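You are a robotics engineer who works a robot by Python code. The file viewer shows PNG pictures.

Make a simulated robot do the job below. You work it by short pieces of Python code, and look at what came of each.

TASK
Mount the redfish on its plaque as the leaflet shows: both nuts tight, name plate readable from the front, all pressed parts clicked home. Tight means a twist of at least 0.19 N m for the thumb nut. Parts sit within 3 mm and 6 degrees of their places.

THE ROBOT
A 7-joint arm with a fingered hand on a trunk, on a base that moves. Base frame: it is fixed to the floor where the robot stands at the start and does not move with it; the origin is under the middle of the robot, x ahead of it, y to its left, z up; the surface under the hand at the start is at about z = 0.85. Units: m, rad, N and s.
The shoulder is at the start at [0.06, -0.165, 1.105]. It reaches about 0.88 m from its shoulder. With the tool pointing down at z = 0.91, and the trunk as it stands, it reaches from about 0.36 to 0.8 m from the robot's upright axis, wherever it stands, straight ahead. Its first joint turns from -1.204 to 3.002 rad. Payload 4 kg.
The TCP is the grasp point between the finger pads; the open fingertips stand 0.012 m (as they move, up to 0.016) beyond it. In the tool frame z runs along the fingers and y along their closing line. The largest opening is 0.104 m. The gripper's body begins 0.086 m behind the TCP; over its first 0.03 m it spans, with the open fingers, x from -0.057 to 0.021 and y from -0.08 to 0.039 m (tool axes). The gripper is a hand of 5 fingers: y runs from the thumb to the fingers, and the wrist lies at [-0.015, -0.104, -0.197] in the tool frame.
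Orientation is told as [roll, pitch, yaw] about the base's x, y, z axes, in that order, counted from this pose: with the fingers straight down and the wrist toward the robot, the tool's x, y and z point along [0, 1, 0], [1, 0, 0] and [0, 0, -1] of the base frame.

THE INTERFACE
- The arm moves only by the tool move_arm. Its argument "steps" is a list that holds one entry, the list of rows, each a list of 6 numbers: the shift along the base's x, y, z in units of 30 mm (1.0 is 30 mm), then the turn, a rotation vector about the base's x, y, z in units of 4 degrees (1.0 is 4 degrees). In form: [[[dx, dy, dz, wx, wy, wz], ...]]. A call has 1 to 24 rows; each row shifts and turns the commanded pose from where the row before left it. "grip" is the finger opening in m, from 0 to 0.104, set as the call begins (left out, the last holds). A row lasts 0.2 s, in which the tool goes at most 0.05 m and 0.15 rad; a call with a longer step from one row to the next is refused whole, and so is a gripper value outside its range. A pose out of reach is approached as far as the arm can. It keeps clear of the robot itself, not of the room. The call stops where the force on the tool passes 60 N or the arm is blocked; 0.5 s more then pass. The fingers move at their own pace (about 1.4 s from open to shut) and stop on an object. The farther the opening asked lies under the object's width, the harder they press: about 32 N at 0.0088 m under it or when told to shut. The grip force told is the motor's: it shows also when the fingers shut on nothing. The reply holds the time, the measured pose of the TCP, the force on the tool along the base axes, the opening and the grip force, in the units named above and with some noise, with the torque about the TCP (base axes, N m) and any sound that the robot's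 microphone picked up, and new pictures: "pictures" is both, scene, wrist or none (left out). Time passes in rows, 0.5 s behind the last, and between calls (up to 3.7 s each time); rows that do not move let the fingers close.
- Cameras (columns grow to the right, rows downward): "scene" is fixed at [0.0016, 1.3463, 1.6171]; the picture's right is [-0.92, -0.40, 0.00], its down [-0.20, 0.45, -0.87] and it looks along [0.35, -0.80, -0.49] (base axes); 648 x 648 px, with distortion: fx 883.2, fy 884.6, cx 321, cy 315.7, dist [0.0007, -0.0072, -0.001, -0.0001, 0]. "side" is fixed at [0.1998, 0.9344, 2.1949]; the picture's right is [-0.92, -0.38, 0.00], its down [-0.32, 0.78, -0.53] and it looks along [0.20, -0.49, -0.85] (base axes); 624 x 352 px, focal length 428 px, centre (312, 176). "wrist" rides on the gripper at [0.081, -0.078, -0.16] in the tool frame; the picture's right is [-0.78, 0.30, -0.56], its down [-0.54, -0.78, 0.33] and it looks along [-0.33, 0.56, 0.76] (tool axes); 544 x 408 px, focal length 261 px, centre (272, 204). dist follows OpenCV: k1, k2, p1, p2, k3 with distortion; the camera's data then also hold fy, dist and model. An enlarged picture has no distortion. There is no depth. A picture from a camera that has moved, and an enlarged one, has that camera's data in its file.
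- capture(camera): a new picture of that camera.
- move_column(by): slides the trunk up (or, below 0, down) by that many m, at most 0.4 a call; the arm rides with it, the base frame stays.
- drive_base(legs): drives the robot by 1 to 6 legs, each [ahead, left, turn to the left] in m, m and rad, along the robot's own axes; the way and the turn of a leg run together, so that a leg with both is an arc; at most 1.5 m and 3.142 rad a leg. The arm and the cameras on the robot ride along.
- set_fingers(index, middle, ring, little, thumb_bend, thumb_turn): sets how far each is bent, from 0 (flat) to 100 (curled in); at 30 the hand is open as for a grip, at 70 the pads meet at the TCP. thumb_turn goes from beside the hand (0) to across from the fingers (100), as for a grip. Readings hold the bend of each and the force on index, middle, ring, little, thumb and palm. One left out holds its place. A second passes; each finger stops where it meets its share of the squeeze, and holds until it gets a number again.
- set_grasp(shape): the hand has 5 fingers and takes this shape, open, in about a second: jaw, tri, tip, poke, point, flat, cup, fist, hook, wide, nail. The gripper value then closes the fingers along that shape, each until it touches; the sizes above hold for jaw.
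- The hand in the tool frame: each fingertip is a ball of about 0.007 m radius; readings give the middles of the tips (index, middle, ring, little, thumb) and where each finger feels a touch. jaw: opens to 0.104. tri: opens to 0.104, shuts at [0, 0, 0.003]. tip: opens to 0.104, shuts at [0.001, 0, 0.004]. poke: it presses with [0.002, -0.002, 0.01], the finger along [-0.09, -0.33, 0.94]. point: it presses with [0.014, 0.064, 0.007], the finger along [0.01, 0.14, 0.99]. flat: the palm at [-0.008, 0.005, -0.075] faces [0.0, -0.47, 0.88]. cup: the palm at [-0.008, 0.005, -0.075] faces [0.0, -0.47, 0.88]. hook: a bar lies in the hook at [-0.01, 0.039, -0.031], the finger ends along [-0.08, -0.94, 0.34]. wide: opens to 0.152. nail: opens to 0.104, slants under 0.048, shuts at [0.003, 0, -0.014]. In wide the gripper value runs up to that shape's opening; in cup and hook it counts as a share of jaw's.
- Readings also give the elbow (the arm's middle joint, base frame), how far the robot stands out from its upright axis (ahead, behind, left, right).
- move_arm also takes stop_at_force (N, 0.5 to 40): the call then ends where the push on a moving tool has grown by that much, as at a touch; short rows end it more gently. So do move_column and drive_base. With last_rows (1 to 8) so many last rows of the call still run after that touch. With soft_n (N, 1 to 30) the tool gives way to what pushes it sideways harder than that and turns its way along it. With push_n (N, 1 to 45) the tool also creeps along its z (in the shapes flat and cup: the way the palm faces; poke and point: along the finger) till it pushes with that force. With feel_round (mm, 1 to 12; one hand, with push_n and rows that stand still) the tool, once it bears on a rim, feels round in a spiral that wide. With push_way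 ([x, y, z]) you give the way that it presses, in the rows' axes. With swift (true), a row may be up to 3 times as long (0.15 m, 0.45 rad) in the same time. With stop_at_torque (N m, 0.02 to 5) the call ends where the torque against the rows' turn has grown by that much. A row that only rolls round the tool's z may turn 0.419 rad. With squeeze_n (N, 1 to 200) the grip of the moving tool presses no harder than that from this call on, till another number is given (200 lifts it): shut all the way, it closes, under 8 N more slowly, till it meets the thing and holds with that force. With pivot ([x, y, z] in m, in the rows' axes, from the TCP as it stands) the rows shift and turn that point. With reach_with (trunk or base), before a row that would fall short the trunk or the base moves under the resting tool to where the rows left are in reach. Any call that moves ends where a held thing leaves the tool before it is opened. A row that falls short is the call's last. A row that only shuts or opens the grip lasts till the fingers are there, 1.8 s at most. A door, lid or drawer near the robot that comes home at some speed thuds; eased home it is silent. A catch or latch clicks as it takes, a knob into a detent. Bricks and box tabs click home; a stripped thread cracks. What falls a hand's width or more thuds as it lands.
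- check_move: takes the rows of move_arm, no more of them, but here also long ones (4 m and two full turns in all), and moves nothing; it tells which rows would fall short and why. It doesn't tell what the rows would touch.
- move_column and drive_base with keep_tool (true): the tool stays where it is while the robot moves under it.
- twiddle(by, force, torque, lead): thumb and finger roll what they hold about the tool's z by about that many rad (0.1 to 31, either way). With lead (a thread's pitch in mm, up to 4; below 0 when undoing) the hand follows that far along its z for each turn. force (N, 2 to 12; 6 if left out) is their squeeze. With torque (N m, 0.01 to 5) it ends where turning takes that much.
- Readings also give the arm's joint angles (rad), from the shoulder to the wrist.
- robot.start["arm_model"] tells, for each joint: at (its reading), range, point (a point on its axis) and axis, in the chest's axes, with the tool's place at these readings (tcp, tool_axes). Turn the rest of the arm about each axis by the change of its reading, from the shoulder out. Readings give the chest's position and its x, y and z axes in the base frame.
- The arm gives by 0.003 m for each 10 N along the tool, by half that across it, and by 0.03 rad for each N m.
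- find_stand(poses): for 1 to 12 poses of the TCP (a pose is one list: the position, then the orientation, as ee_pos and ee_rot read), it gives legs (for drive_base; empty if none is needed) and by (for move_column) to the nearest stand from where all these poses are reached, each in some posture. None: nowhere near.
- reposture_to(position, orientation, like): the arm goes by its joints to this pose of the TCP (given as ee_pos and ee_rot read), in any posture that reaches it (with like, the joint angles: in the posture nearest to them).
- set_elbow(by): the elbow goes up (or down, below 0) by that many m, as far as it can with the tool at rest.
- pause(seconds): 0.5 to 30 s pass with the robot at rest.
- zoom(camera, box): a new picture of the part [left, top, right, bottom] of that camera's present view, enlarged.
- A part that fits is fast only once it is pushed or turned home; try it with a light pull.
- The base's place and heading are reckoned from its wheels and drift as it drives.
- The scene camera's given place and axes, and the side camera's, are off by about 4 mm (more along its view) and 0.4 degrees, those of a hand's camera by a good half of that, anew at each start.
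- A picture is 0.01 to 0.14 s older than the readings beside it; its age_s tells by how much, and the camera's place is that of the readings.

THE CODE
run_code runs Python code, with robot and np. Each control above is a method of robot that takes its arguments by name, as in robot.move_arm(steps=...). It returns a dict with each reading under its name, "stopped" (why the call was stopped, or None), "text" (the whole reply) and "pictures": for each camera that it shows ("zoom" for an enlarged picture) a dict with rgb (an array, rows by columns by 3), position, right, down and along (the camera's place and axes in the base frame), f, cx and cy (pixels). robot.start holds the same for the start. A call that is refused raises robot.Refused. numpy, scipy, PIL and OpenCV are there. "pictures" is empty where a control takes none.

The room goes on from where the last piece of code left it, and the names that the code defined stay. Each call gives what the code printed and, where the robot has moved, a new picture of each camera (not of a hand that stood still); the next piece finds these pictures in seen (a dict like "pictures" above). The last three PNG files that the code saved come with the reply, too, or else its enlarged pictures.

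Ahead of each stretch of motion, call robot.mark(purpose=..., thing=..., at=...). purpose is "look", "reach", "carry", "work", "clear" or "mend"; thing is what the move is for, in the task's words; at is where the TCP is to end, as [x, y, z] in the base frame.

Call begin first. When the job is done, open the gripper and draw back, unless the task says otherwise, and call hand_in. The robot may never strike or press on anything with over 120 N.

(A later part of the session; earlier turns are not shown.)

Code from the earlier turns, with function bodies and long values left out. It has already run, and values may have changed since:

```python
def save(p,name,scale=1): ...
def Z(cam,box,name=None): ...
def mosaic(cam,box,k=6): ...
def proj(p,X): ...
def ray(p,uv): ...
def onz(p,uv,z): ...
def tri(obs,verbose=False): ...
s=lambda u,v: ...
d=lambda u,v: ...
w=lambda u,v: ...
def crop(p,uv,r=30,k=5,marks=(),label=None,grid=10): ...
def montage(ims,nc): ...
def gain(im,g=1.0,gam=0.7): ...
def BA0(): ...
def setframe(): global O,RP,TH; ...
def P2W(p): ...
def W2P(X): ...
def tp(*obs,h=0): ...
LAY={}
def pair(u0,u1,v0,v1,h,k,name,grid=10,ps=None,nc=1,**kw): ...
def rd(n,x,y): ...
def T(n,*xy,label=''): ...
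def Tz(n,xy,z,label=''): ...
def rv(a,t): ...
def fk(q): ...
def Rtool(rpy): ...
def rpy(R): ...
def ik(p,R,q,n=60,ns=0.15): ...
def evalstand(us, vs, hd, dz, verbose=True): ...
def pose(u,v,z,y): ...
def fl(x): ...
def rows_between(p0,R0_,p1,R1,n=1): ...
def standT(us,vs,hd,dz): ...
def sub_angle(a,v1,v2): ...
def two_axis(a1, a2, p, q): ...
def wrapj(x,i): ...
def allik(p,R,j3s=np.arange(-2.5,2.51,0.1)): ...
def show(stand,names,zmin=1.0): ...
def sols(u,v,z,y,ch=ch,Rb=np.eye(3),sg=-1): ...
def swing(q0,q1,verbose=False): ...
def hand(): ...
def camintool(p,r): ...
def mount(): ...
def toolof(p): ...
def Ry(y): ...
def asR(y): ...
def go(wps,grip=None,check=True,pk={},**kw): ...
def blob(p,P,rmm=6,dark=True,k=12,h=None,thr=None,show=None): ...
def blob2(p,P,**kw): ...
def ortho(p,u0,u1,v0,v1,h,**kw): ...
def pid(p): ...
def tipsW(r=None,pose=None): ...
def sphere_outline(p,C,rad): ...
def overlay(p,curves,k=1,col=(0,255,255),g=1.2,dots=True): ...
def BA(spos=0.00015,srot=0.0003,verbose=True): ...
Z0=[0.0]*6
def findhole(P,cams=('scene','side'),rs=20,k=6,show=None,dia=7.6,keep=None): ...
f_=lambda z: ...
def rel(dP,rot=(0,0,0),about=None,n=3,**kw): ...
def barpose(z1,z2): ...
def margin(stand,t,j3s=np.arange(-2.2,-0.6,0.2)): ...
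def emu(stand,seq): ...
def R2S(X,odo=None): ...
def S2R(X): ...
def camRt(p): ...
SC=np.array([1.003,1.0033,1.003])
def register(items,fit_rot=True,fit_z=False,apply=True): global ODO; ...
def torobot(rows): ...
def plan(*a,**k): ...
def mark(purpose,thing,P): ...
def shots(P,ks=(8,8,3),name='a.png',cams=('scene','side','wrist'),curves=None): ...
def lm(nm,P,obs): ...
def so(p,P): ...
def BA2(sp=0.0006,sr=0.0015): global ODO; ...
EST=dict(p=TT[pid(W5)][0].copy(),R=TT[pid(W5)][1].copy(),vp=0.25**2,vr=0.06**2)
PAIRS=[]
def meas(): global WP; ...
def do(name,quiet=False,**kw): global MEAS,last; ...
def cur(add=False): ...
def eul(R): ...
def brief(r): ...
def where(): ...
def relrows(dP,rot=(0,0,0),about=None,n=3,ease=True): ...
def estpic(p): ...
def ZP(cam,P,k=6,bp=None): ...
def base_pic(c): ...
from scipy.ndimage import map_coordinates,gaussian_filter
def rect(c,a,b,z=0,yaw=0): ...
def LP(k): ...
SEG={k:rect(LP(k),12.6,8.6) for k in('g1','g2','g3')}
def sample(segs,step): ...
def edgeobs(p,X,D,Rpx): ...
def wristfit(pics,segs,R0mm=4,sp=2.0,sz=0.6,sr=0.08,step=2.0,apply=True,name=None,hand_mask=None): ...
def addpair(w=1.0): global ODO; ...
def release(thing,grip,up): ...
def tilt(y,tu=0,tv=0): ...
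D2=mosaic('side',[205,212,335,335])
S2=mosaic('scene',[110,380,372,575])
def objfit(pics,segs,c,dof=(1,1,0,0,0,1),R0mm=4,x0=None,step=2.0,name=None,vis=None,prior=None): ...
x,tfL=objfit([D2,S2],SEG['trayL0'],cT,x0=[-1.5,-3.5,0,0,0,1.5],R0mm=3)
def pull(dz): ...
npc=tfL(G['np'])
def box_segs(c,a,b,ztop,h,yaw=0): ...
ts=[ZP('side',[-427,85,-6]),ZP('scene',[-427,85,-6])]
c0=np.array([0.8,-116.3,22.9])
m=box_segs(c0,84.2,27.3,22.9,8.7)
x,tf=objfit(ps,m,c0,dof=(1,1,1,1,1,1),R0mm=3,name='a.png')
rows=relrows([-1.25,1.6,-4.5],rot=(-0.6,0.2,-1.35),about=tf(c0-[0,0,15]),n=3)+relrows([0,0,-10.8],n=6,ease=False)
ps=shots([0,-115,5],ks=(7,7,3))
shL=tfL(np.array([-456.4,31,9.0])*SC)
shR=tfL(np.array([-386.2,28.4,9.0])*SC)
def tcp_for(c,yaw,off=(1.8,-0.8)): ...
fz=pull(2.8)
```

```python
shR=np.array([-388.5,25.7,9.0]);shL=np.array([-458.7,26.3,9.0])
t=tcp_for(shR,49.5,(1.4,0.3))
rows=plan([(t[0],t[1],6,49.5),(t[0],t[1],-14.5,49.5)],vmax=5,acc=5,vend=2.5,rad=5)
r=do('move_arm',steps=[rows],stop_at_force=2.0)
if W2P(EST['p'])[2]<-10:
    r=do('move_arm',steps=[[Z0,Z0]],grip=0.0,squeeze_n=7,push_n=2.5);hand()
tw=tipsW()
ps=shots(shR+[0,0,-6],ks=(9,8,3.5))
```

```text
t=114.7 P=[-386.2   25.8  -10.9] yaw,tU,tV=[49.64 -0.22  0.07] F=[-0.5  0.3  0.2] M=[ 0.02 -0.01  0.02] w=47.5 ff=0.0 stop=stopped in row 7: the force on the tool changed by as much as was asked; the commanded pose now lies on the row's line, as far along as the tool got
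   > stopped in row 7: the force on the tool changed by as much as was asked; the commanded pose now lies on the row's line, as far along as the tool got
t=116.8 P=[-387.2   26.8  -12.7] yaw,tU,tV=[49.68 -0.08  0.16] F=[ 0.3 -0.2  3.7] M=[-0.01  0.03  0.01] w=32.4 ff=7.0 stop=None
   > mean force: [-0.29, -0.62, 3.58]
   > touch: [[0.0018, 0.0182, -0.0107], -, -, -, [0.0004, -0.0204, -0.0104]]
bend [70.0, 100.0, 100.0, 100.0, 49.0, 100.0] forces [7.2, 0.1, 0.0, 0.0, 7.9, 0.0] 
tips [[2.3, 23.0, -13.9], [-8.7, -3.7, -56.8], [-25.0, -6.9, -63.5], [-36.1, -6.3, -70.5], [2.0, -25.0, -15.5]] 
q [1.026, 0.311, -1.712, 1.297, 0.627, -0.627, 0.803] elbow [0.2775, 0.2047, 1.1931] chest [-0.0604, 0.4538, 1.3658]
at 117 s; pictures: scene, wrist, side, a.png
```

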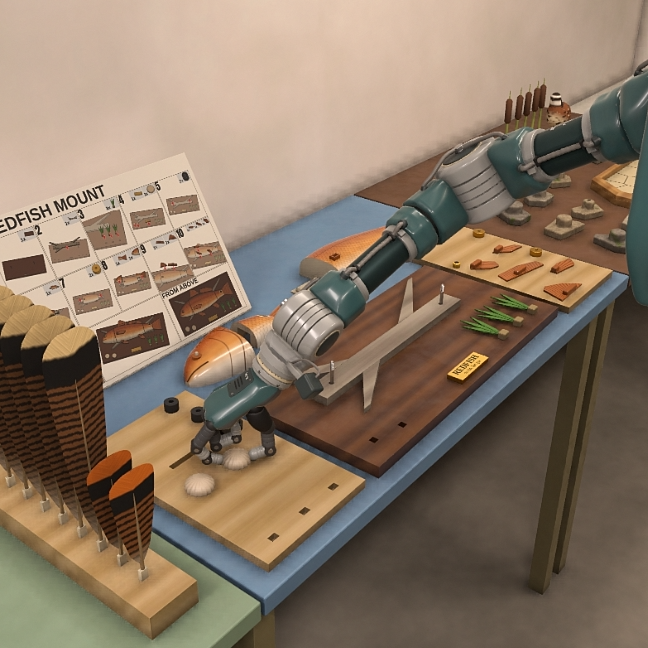

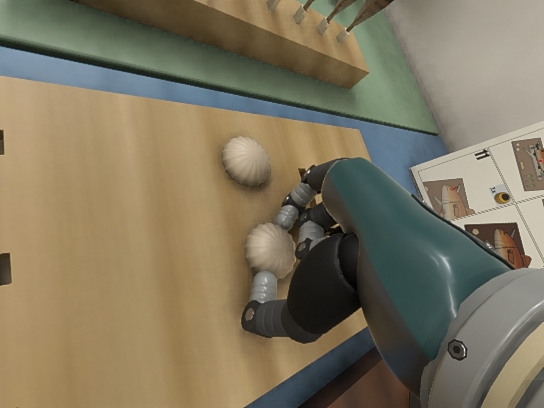

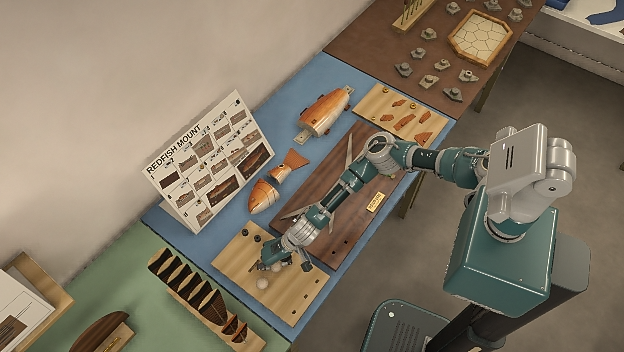

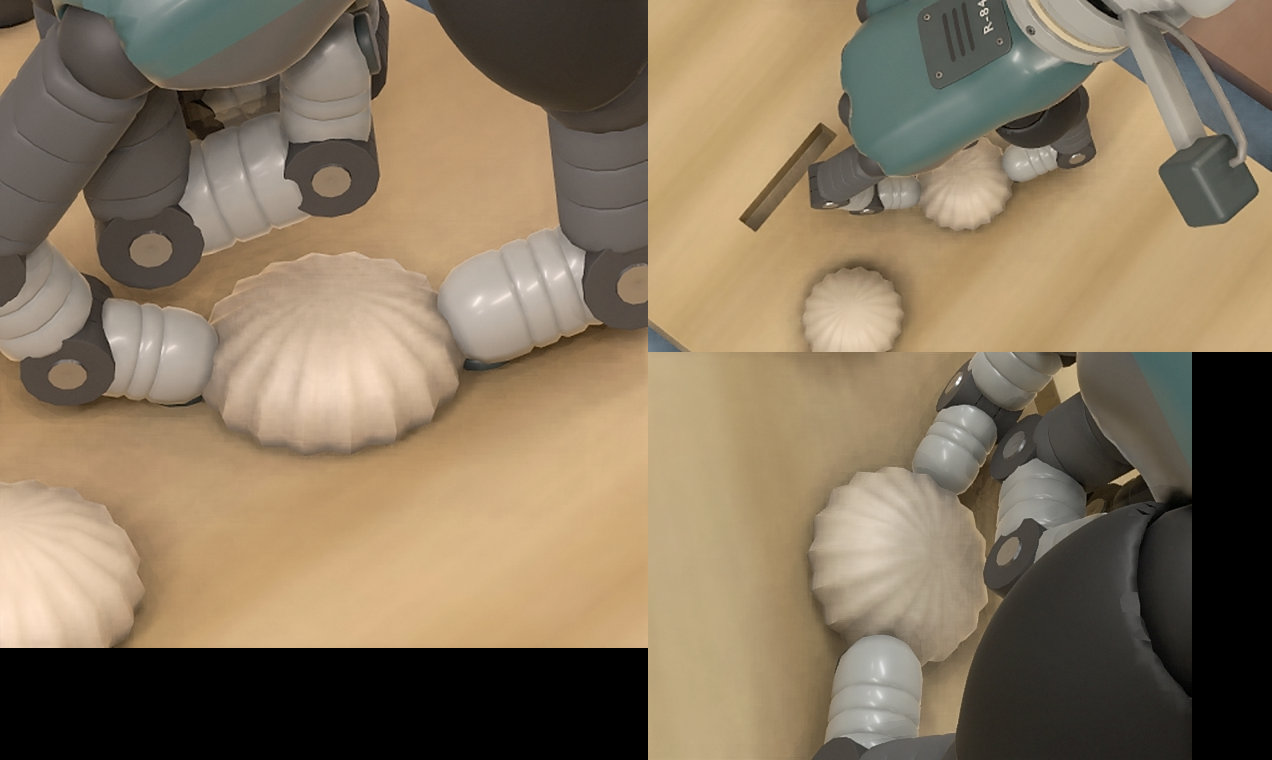

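```python
P=W2P(EST['p']);H1=LP('h1');H2=LP('h2');off=P[:2]-shR[:2];print(off)
t=H2[:2]+off;mark('carry','shell',(t[0],t[1],-6.5))
start=(EST['p']+[0,0,0.012],EST['R'])
rows=relrows([0,0,12],n=3,ease=False)+plan([(P[0],P[1],30,49.6),(-290,-85,30,50),(t[0]-1,t[1],28,50.1),(t[0],t[1],7,50.1)],start=start,rad=[25,60,18],v0=6,vmax=32,acc=10)
print(robot.check_move(steps=[rows])['text'].split('\n')[0])
EST['loaded']=False
r=do('move_arm',steps=[rows]);hand()
wp=[ZP('wrist',[-235,-115,0],k=2.5),ZP('wrist',[-140,-135,0],k=2.5)]
wristfit(wp,SEG['h1']+SEG['plaque'][:2],R0mm=3);addpair()
ps=shots([-185,-112,14],ks=(9,8,3.5))
```

```text
[1.318 1.056]
every row is in reach
t=120.4 P=[-183.8 -111.3    6. ] yaw,tU,tV=[50.12 -0.07 -0.24] F=[-1.2 -0.5 -0.7] M=[0. 0. 0.] w=31.8 ff=7.7 stop=None
   > touch: [[0.0015, 0.0182, -0.011], -, -, -, [0.0012, -0.0201, -0.0095]]
bend [70.0, 100.0, 100.0, 100.0, 49.0, 100.0] forces [6.2, 0.0, 0.0, 0.1, 6.6, 0.1] 
tips [[2.3, 23.0, -13.9], [-8.9, -2.9, -59.0], [-26.5, -3.7, -65.7], [-36.9, -6.1, -70.0], [2.0, -25.0, -15.5]] 
q [0.824, 0.963, -1.723, 2.044, 0.182, -0.702, 1.023] elbow [0.1441, 0.0221, 1.2194] chest [-0.0603, 0.4517, 1.3648]
wristfit d= [ 0.06 -0.53 -0.57 -0.01 -0.02 -0.06] n=82 inl=82 med=0.06 mm
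tool [-183.69 -111.84    5.41] [50.06 -0.09 -0.25]
odo turn -0.125 dz -0.08 res [[0.2, -0.5, 0.1], [-1.1, 0.6, 0.1], [1.0, 0.5, 0.9], [0.4, -0.0, 0.0], [-1.2, -0.3, -0.3], [0.0, 0.4, 0.2]]
at 120 s; pictures: scene, wrist, side, a.png
```

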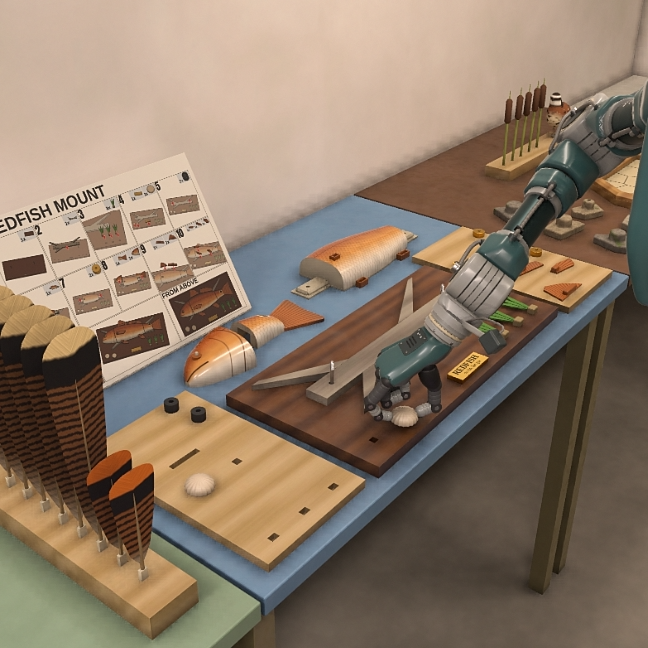

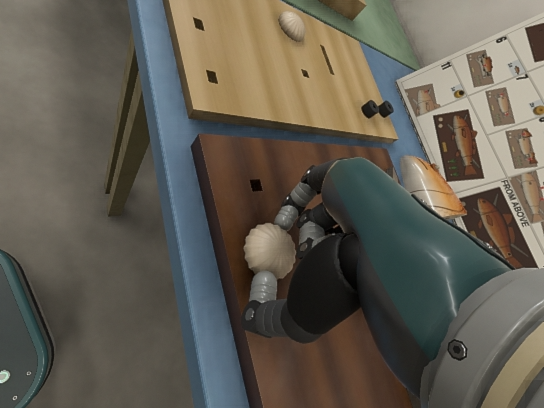

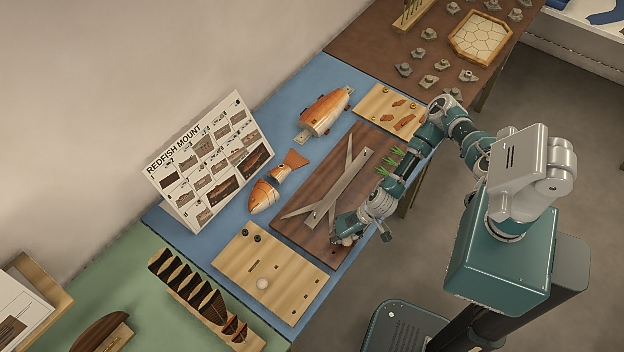

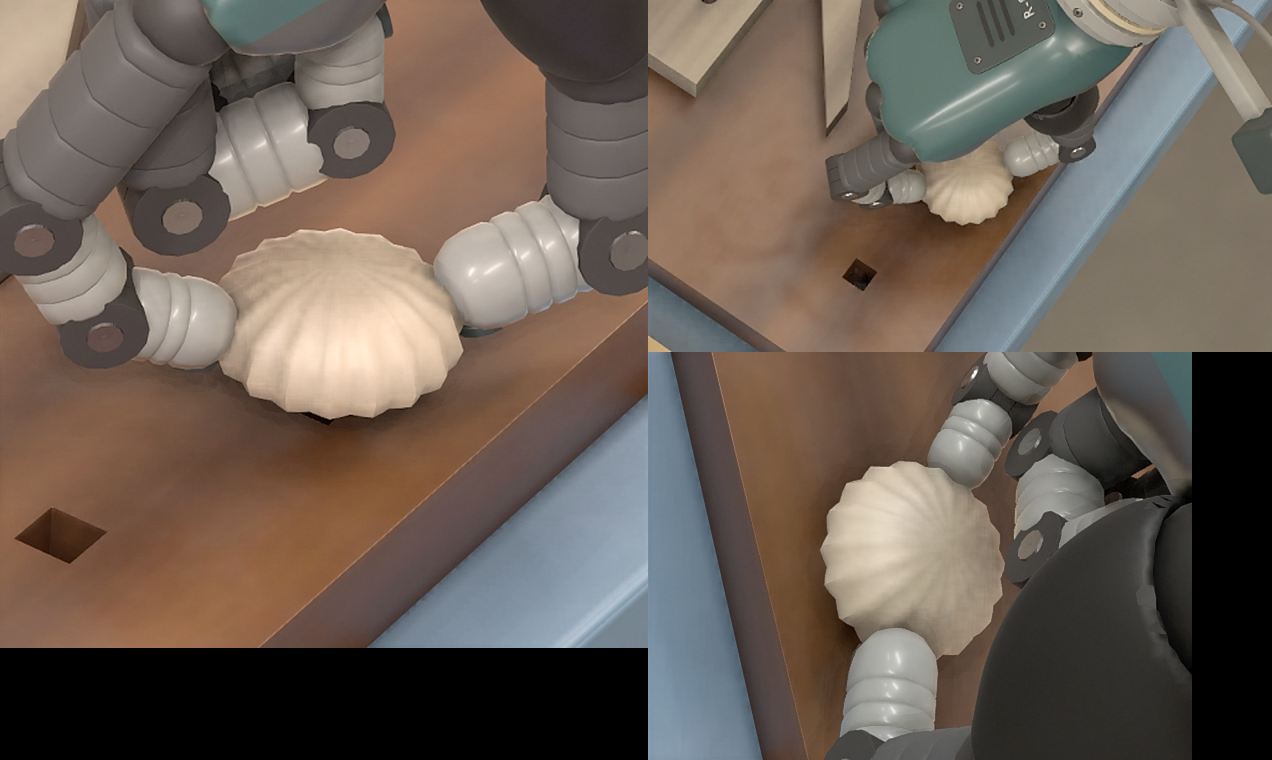

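```python
def shell_segs(c,z,yaw=0,r1=20.3,r2=19.15):
    a=np.radians(90+yaw+10*np.arange(37));r=np.where(np.arange(37)%2==0,r1,r2)
    P=np.stack([c[0]+r*np.cos(a),c[1]+r*np.sin(a),np.full(37,z)],1);return [(P[i],P[i+1]) for i in range(36)]
def shell_vis(p,segs,c,half,avoid):
    t=W2P(camRt(p)[1])[:2]-c[:2];a0=np.arctan2(t[1],t[0]);out=[]
    for i,(a,b) in enumerate(segs):
        m=(a+b)/2-c;an=np.arctan2(m[1],m[0]);dd=lambda x:abs((an-x+np.pi)%(2*np.pi)-np.pi)
        if dd(a0)<np.radians(half) and all(dd(np.radians(v))>np.radians(22) for v in avoid): out.append(i)
    return out
def shellfit(ps,c,avoid=(),dof=(1,1,1,1,1,1),name=None):
    c=np.array(c,float);m=shell_segs(c,c[2]);vis=[shell_vis(p,m,c,{'scene':70,'side':95,'wrist':80}[p['cam']],avoid) for p in ps]
    return objfit(ps,m,c,dof=dof,R0mm=1.6,vis=vis,step=0.7,name=name,prior=[3,3,3,4,4,4])
ps0=[ZP('side',shL),ZP('scene',shL)];x,tf=shellfit(ps0,[shL[0],shL[1],-6.1],dof=(1,1,1,0,0,1))
ps=[ZP('side',[-185,-112,14]),ZP('scene',[-185,-112,14]),ZP('wrist',[-185,-112,14],k=5)]
c0=np.array([-185.0,-112.9,12.0]);x,tf=shellfit(ps,c0,avoid=(140,320),name='a.png');print(tf(c0),tf(c0-[0,0,6]),H2)
pair(-210,-160,-138,-86,12,9,'b.png',ps=ps,nc=3,grid=5,lines=[[tf(a),tf(b)] for a,b in shell_segs(c0,12.0)])
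```

```text
objfit [ 1.54  0.79 -1.94  0.    0.   -1.29] ['side n=95 inl=71 med=0.14', 'scene n=70 inl=64 med=0.08']
objfit [ 0.65 -0.95  0.45  1.52 -4.79  0.13] ['side n=75 inl=67 med=0.03', 'scene n=60 inl=60 med=0.10', 'wrist n=52 inl=48 med=0.13']
[-184.3495 -113.8488   12.445 ] [-183.8488 -113.6896    6.4681] [-185.327  -112.0268   -0.066 ]
at 120 s; pictures: a.png, b.png
```

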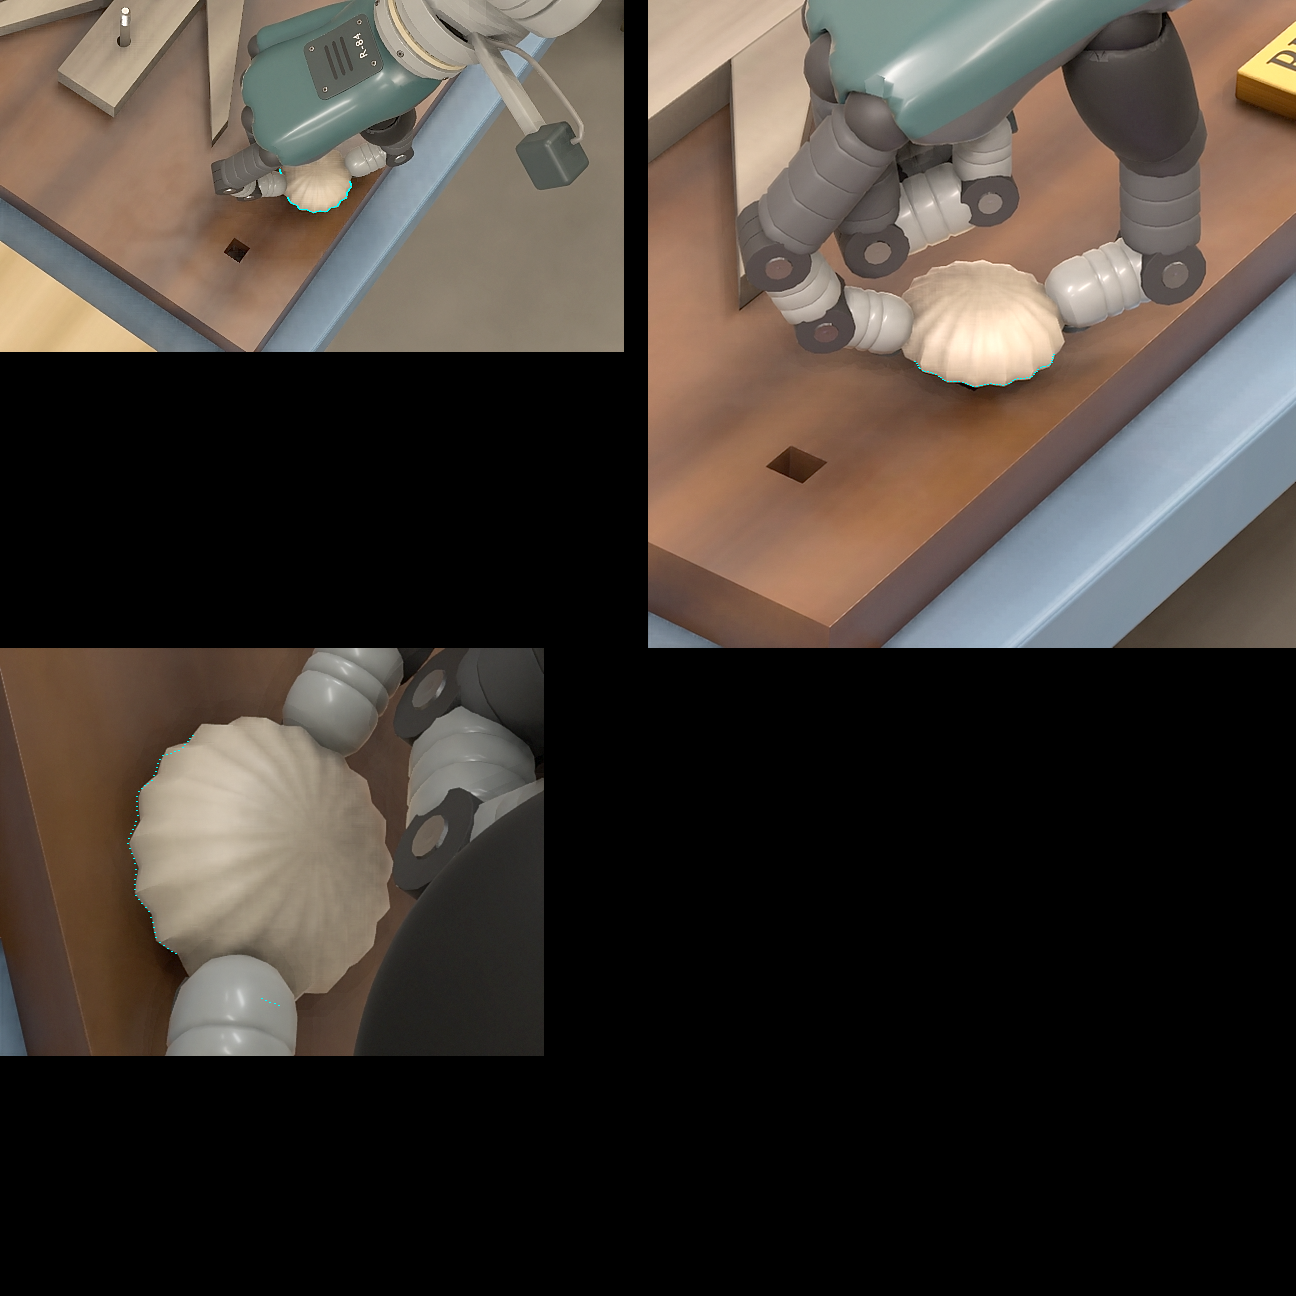

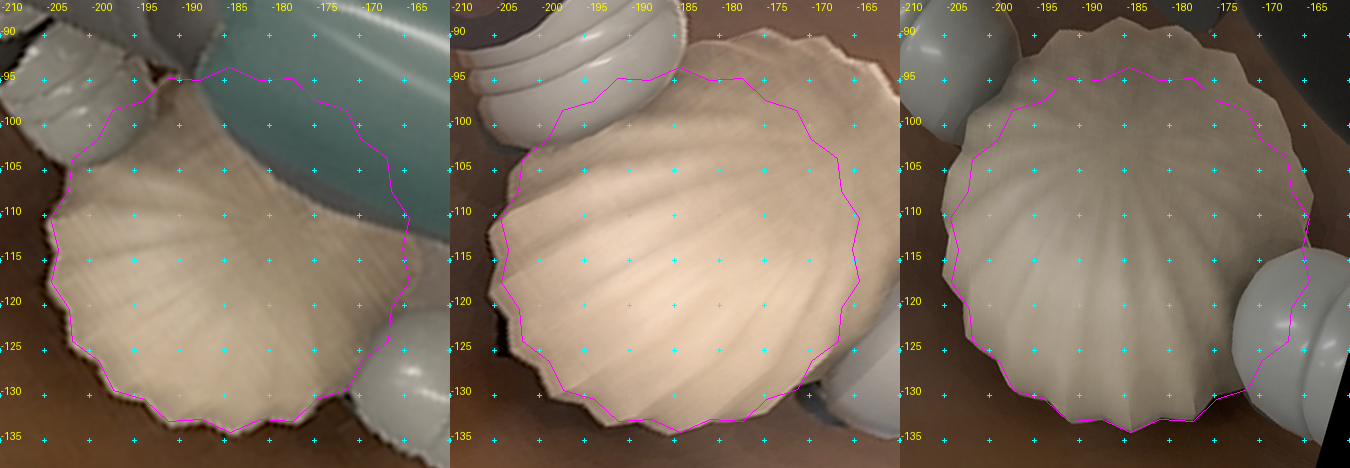

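```python
def enh(im):
    g=im.astype(np.float32).mean(2);h=gaussian_filter(g,2)-gaussian_filter(g,14);return np.dstack([np.clip(128+h*14,0,255).astype(np.uint8)]*3)
ims=[]
for p in ps: 
    im=enh(ortho(p,-197,-173,-126,-102,27,k=16,grid=0));ims.append(im)
LAY['a']=dict(u0=-197,v1=-102,h=27,k=16,ps=ps,nc=3,w=ims[0].shape[1],hh=ims[0].shape[0]);save(montage(ims,3),'a.png')
ps0=[D2,S2,ZP('wrist',shL,k=6)]
ims=[enh(ortho(p,-471,-447,14,38,9,k=16,grid=0)) for p in ps0]
LAY['b']=dict(u0=-471,v1=38,h=9,k=16,ps=ps0,nc=3,w=ims[0].shape[1],hh=ims[0].shape[0]);save(montage(ims,3),'b.png')
```

```text
at 120 s; pictures: a.png, b.png
```

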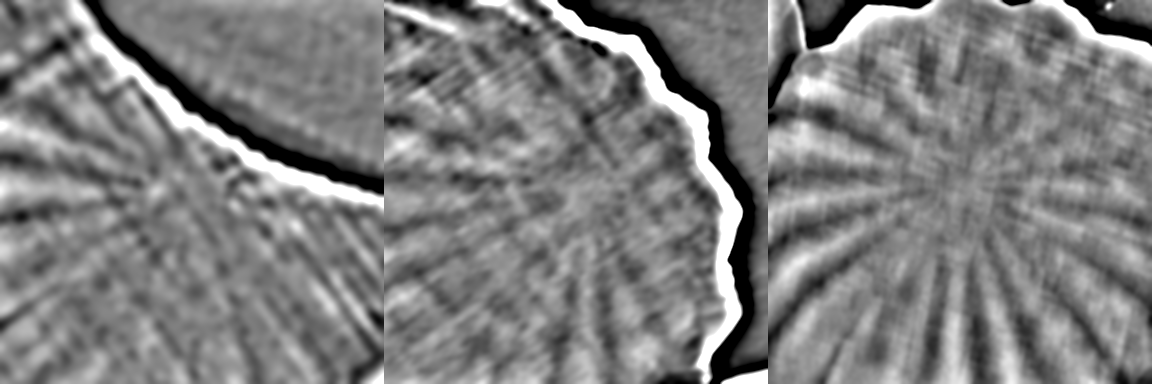

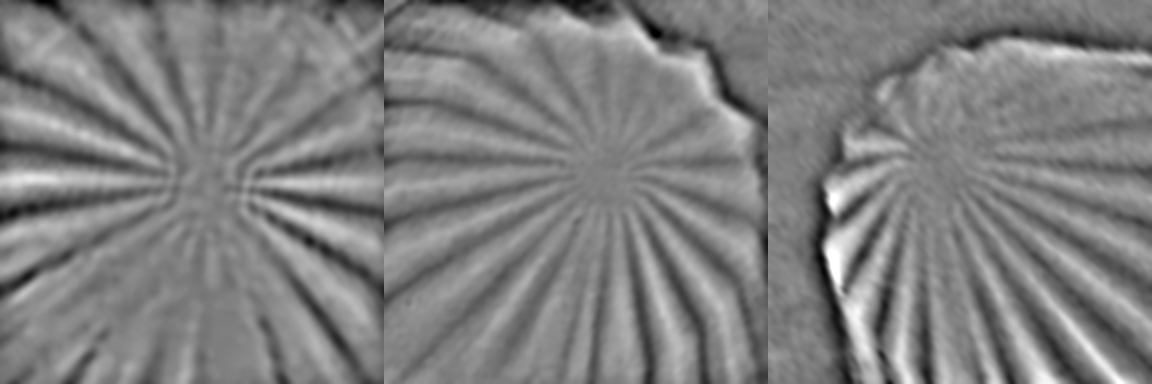

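```python
T('b',(207,180),(610,170),(945,160),label='apex L')
mark('work','shell',(-184.7,-110.3,-6.6))
rows=relrows([-1.0,1.5,-3],rot=(-1.2,1.0,0),about=[-184.3,-113.5,6],n=3)+relrows([0,0,-10.8],n=6,ease=False)
r=do('move_arm',steps=[rows],stop_at_force=9);hand()
if 'snap' in r['text']: fz=pull(1.2+0.32*max(0,r['ft_force'][2]))
ps=shots([-185,-112,6],ks=(9,8,3.5))
```

```text
apex L [-458.1   26.3   10.1] [0.22, 0.21, 0.08]
t=122.7 P=[-184.2 -109.5   -5.9] yaw,tU,tV=[50.   -0.93  0.92] F=[ 4.3 -0.7  6.4] M=[-0.01 -0.01 -0.03] w=32.1 ff=7.3 stop=None
   > touch: [[0.0014, 0.0182, -0.0103], -, -, -, [0.0021, -0.02, -0.0104]]
   > heard: snap
bend [70.0, 100.0, 100.0, 100.0, 49.0, 100.0] forces [8.2, 0.0, 0.0, 0.0, 11.2, 0.0] 
tips [[2.3, 23.0, -13.9], [-8.9, -2.9, -59.0], [-26.5, -3.7, -65.7], [-36.9, -6.1, -70.0], [2.0, -25.0, -15.5]] 
q [0.805, 0.951, -1.717, 1.993, 0.182, -0.646, 1.026] elbow [0.1463, 0.0244, 1.2125] chest [-0.0609, 0.451, 1.3657]
t=123.6 P=[-184.4 -110.1   -6. ] yaw,tU,tV=[49.95 -1.05  0.84] F=[ 2.2  0.2 -1.9] M=[0.04 0.04 0.03] w=31.4 ff=7.4 stop=None
   > mean force: [-0.66, -2.63, -1.51]
   > touch: [[0.001, 0.0181, -0.0111], -, -, -, [0.0011, -0.02, -0.0095]]
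at 124 s; pictures: scene, wrist, side, a.png
```

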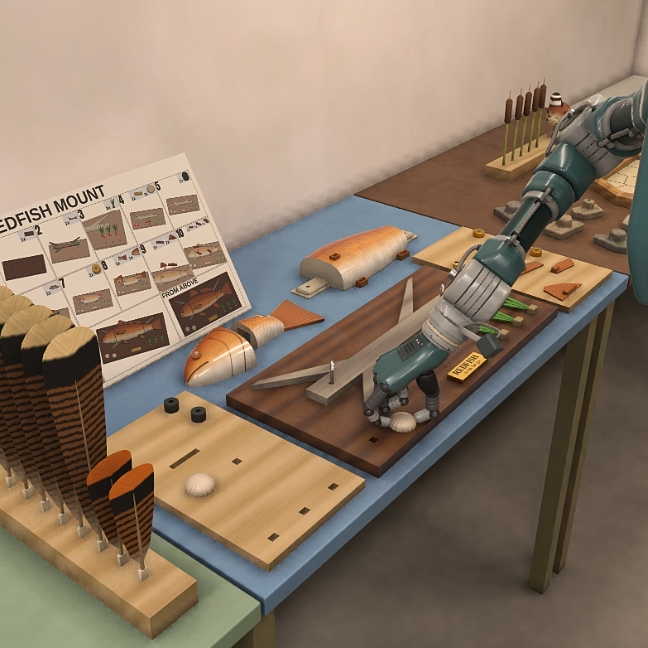

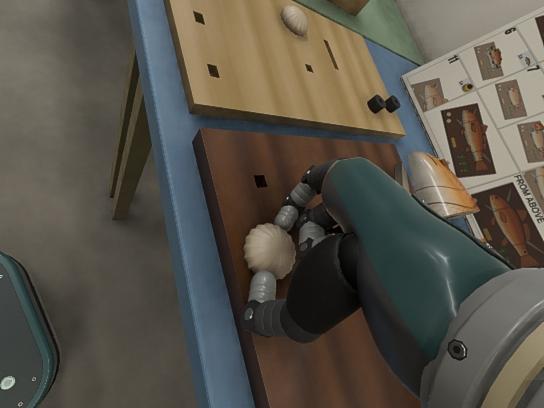

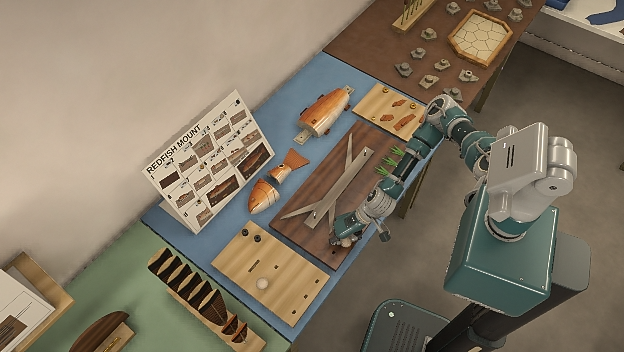

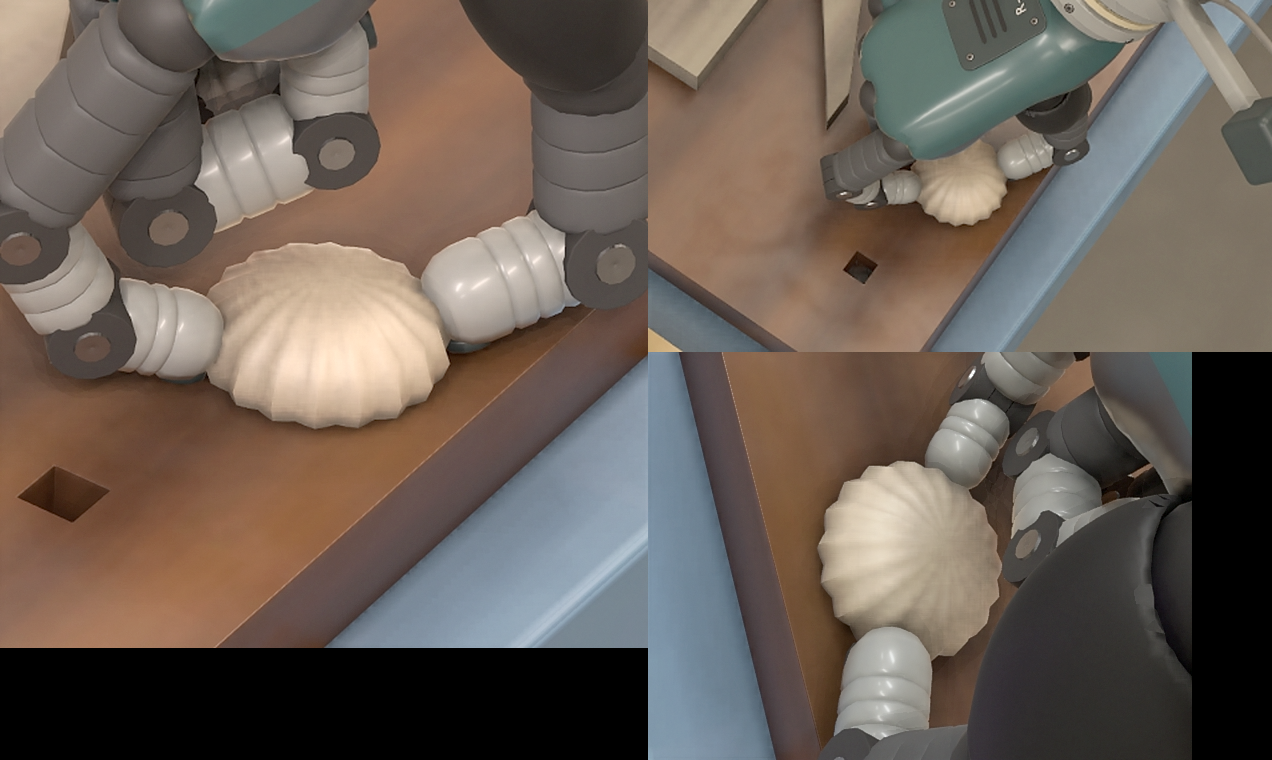

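```python
shL=np.array([-458.4,26.3,9.5])
release('shell',0.047,35)
t=tcp_for(shL,29.5,(1.4,0.3));P=W2P(EST['p']);mark('reach','shell',(t[0],t[1],-12))
r=go([(P[0],P[1],42,50),(t[0]+3,t[1]-2,45,29.5),(t[0],t[1],14,29.5)],pk=dict(rad=[30,28]))
wp=[ZP('wrist',[-490,40,-6],k=2),ZP('wrist',[-480,160,-6],k=2.5)]
wristfit(wp,SEG['trayL']+SEG['tslot'],R0mm=3);addpair(0.7)
pair(-485,-430,0,55,-6,9,'c.png',ps=[ZP('wrist',shL,k=4)],nc=1,marks=[shL],grid=5)
```

```text
t=125.1 P=[-185.  -109.8   -5.5] yaw,tU,tV=[49.97 -1.04  0.85] F=[ 0.8 -0.5  0.3] M=[0.01 0.01 0.01] w=46.7 ff=0.0 stop=None
   > mean force: [-0.4, -0.74, -0.32]
12 rows
t=127.9 P=[-458.    26.    14.1] yaw,tU,tV=[29.57 -0.42  0.08] F=[ 0.5  0.  -0.1] M=[ 0.04 -0.    0.  ] w=47.1 ff=0.0 stop=None
wristfit d= [-1.21  1.6  -0.4  -0.05 -0.02 -0.04] n=121 inl=108 med=0.05 mm
tool [-459.24   27.65   13.73] [29.53 -0.47  0.06]
odo turn -0.147 dz -0.10 res [[-1.1, 0.6, 0.1], [1.0, 0.8, 0.8], [0.3, 0.0, -0.0], [-1.2, -0.1, -0.4], [-0.0, 0.5, 0.1], [0.7, -1.7, 0.4]]
at 128 s; pictures: scene, wrist, side, c.png
```

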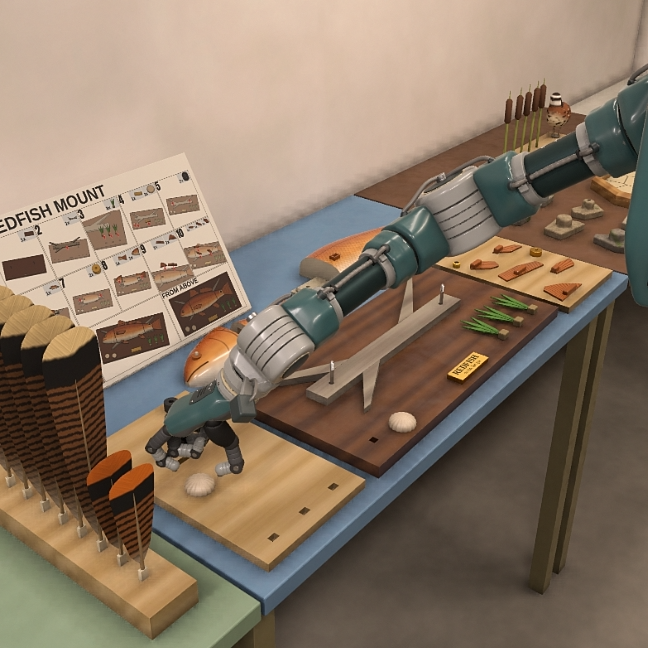

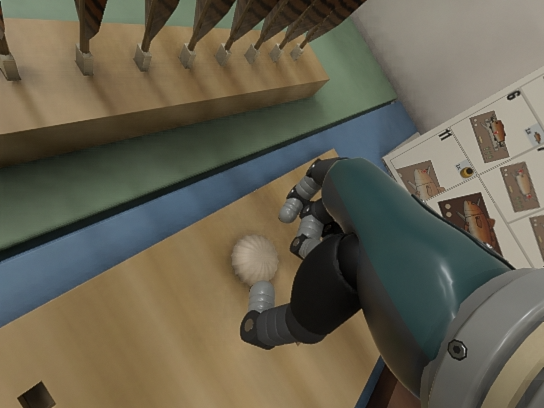

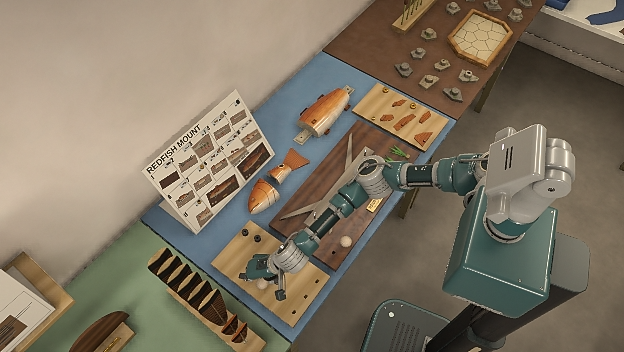

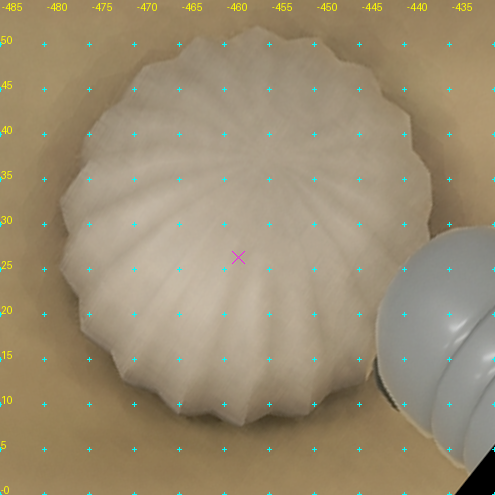

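```python
PAIRS.pop();EST['p']=P2W([-459.0,26.3,13.9]);addpair(0.4)
rows=plan([(t[0],t[1],5,29.5),(t[0],t[1],-14.5,29.5)],vmax=5,acc=5,vend=2.5,rad=5)
r=do('move_arm',steps=[rows],stop_at_force=2.0)
if W2P(EST['p'])[2]<-10:
    r=do('move_arm',steps=[[Z0,Z0]],grip=0.0,squeeze_n=7,push_n=2.5);hand()
ps=shots(shL+[0,0,-6],ks=(9,8,3.5))
```

```text
odo turn -0.130 dz -0.09 res [[-1.1, 0.6, 0.1], [1.0, 0.6, 0.8], [0.3, -0.0, -0.0], [-1.2, -0.2, -0.3], [0.0, 0.4, 0.2], [0.5, -0.5, 0.3]]
t=129.9 P=[-455.3   26.6  -11.3] yaw,tU,tV=[29.56  0.2  -0.12] F=[ 0.7 -0.3  1.5] M=[-0.04  0.03  0.02] w=46.9 ff=0.1 stop=stopped in row 6: the force on the tool changed by as much as was asked; the commanded pose now lies on the row's line, as far along as the tool got
   > touch: [-, -, -, -, [-0.0038, -0.0253, -0.0063]]
   > stopped in row 6: the force on the tool changed by as much as was asked; the commanded pose now lies on the row's line, as far along as the tool got
t=131.9 P=[-455.5   27.   -11.7] yaw,tU,tV=[29.56  0.27 -0.03] F=[-0.1 -0.2  2.3] M=[0. 0. 0.] w=32.1 ff=7.0 stop=None
   > mean force: [0.23, 0.02, 2.75]
   > touch: [[0.0004, 0.0178, -0.011], -, -, -, [0.0012, -0.0193, -0.0125]]
bend [70.0, 100.0, 100.0, 100.0, 50.0, 100.0] forces [7.4, 0.0, 0.0, 0.1, 6.8, 0.1] 
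tips [[2.6, 23.3, -13.5], [-9.3, -3.5, -57.5], [-24.8, -5.7, -63.6], [-35.7, -7.5, -69.9], [1.6, -24.8, -15.3]] 
q [0.939, 0.063, -1.588, 1.107, 0.386, -0.895, 1.161] elbow [0.2692, 0.2871, 1.1638] chest [-0.0601, 0.4544, 1.3662]
at 132 s; pictures: scene, wrist, side, a.png
```

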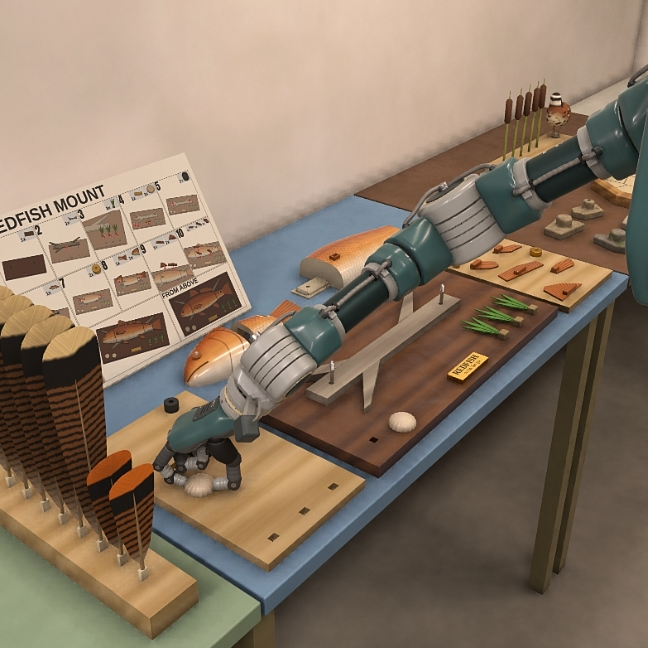

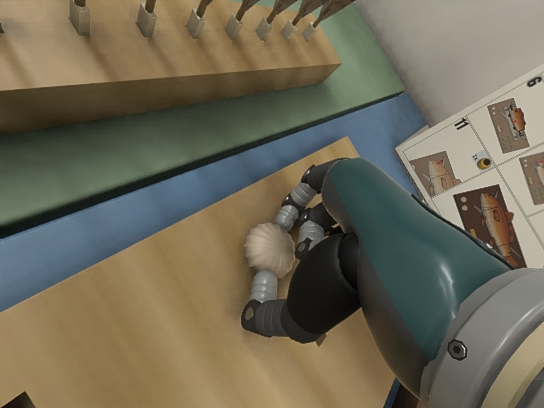

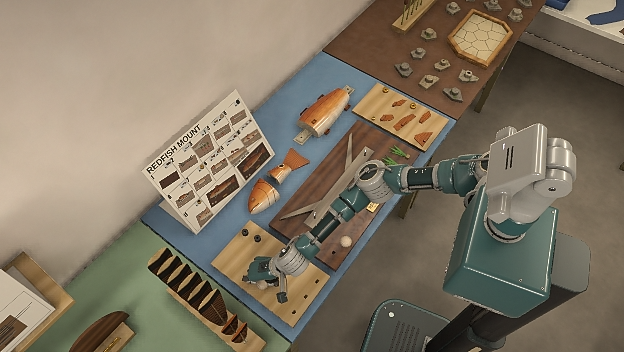

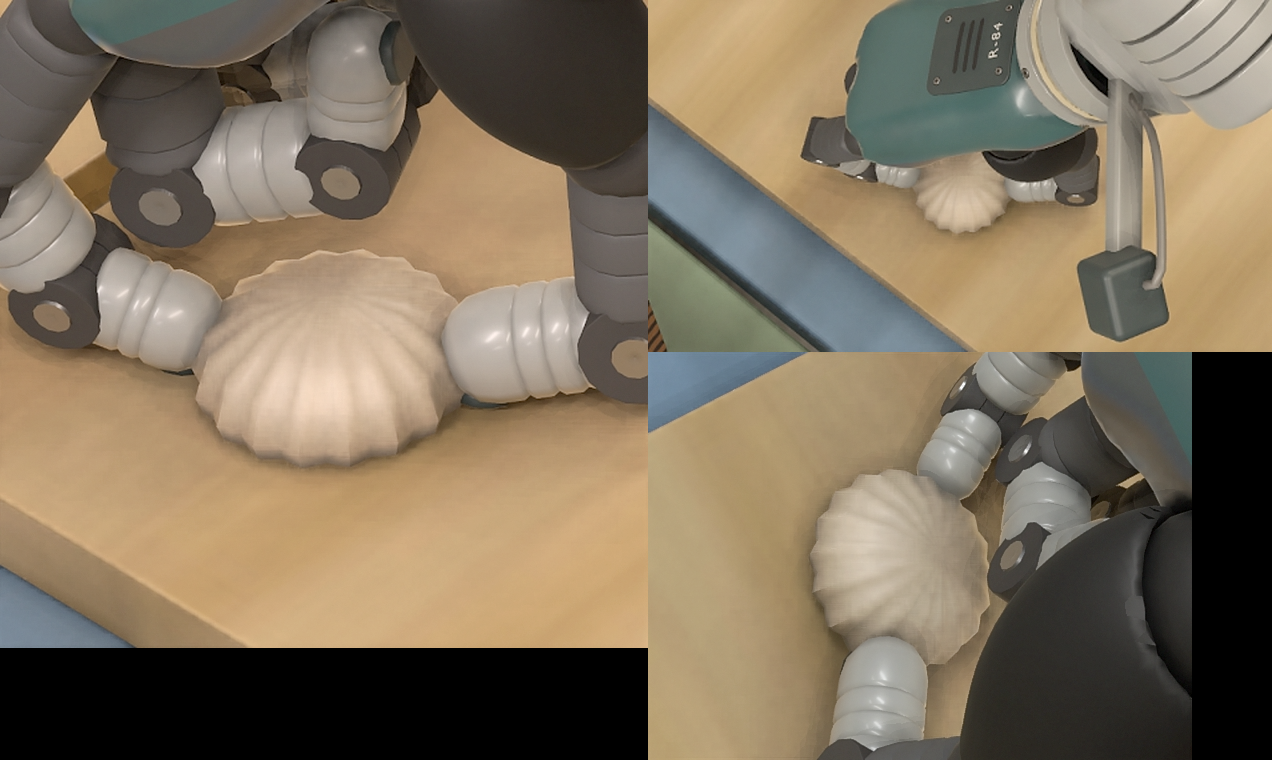

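```python
P=W2P(EST['p']);t=tcp_for(H1,30,(2.2,-0.3));mark('carry','shell',(t[0],t[1],-6))
start=(EST['p']+[0,0,0.012],EST['R'])
rows=relrows([0,0,12],n=3,ease=False)+plan([(P[0],P[1],28,29.6),(t[0]-2,t[1]+1,28,30),(t[0],t[1],7,30)],start=start,rad=[25,18],v0=6,vmax=32,acc=10)
r=do('move_arm',steps=[rows]);hand()
wp=[ZP('wrist',[-275,-110,0],k=2.5),ZP('wrist',[-330,0,-6],k=2.2)]
wristfit(wp,SEG['plaque'][:2]+SEG['trayL'][:2],R0mm=3);addpair()
ps=[ZP('side',[-240,-100,14]),ZP('scene',[-240,-100,14]),ZP('wrist',[-240,-100,14],k=5)]
ims=[enh(ortho(p,-252,-228,-112,-88,28,k=16,grid=0)) for p in ps]
LAY['a']=dict(u0=-252,v1=-88,h=28,k=16,ps=ps,nc=3,w=ims[0].shape[1],hh=ims[0].shape[0]);save(montage(ims,3),'a.png')
c0=np.array([H1[0],H1[1],13.0])
pair(-265,-215,-126,-74,13,9,'b.png',ps=ps,nc=3,grid=5,lines=[[a,b] for a,b in shell_segs(c0,13.0)])
```

```text
t=135.6 P=[-238.2  -98.8    6.3] yaw,tU,tV=[29.94  0.07  0.01] F=[ 0.2  0.4 -0.7] M=[-0.    0.02  0.01] w=31.7 ff=6.7 stop=None
   > touch: [[0.0009, 0.0176, -0.0096], -, -, -, [0.0018, -0.0186, -0.0118]]
bend [70.0, 100.0, 100.0, 100.0, 50.0, 100.0] forces [6.8, 0.0, 0.0, 0.0, 6.2, 0.1] 
tips [[2.6, 23.3, -13.5], [-9.4, -3.0, -58.0], [-25.4, -5.6, -64.6], [-36.9, -7.0, -71.5], [1.6, -24.8, -15.3]] 
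q [0.768, 0.742, -1.653, 2.0, 0.084, -1.077, 1.365] elbow [0.1775, 0.0768, 1.1743] chest [-0.0615, 0.4515, 1.3652]
wristfit d= [-1.06 -0.5  -0.07 -0.    0.01 -0.03] n=208 inl=205 med=0.04 mm
tool [-239.23  -99.27    6.23] [29.92  0.07  0.02]
odo turn -0.128 dz -0.07 res [[0.9, 0.5, 0.9], [0.2, -0.1, 0.0], [-1.3, -0.3, -0.3], [-0.1, 0.3, 0.2], [0.4, -0.6, 0.3], [1.1, 0.4, -0.2]]
at 136 s; pictures: scene, wrist, side, a.png, b.png
```

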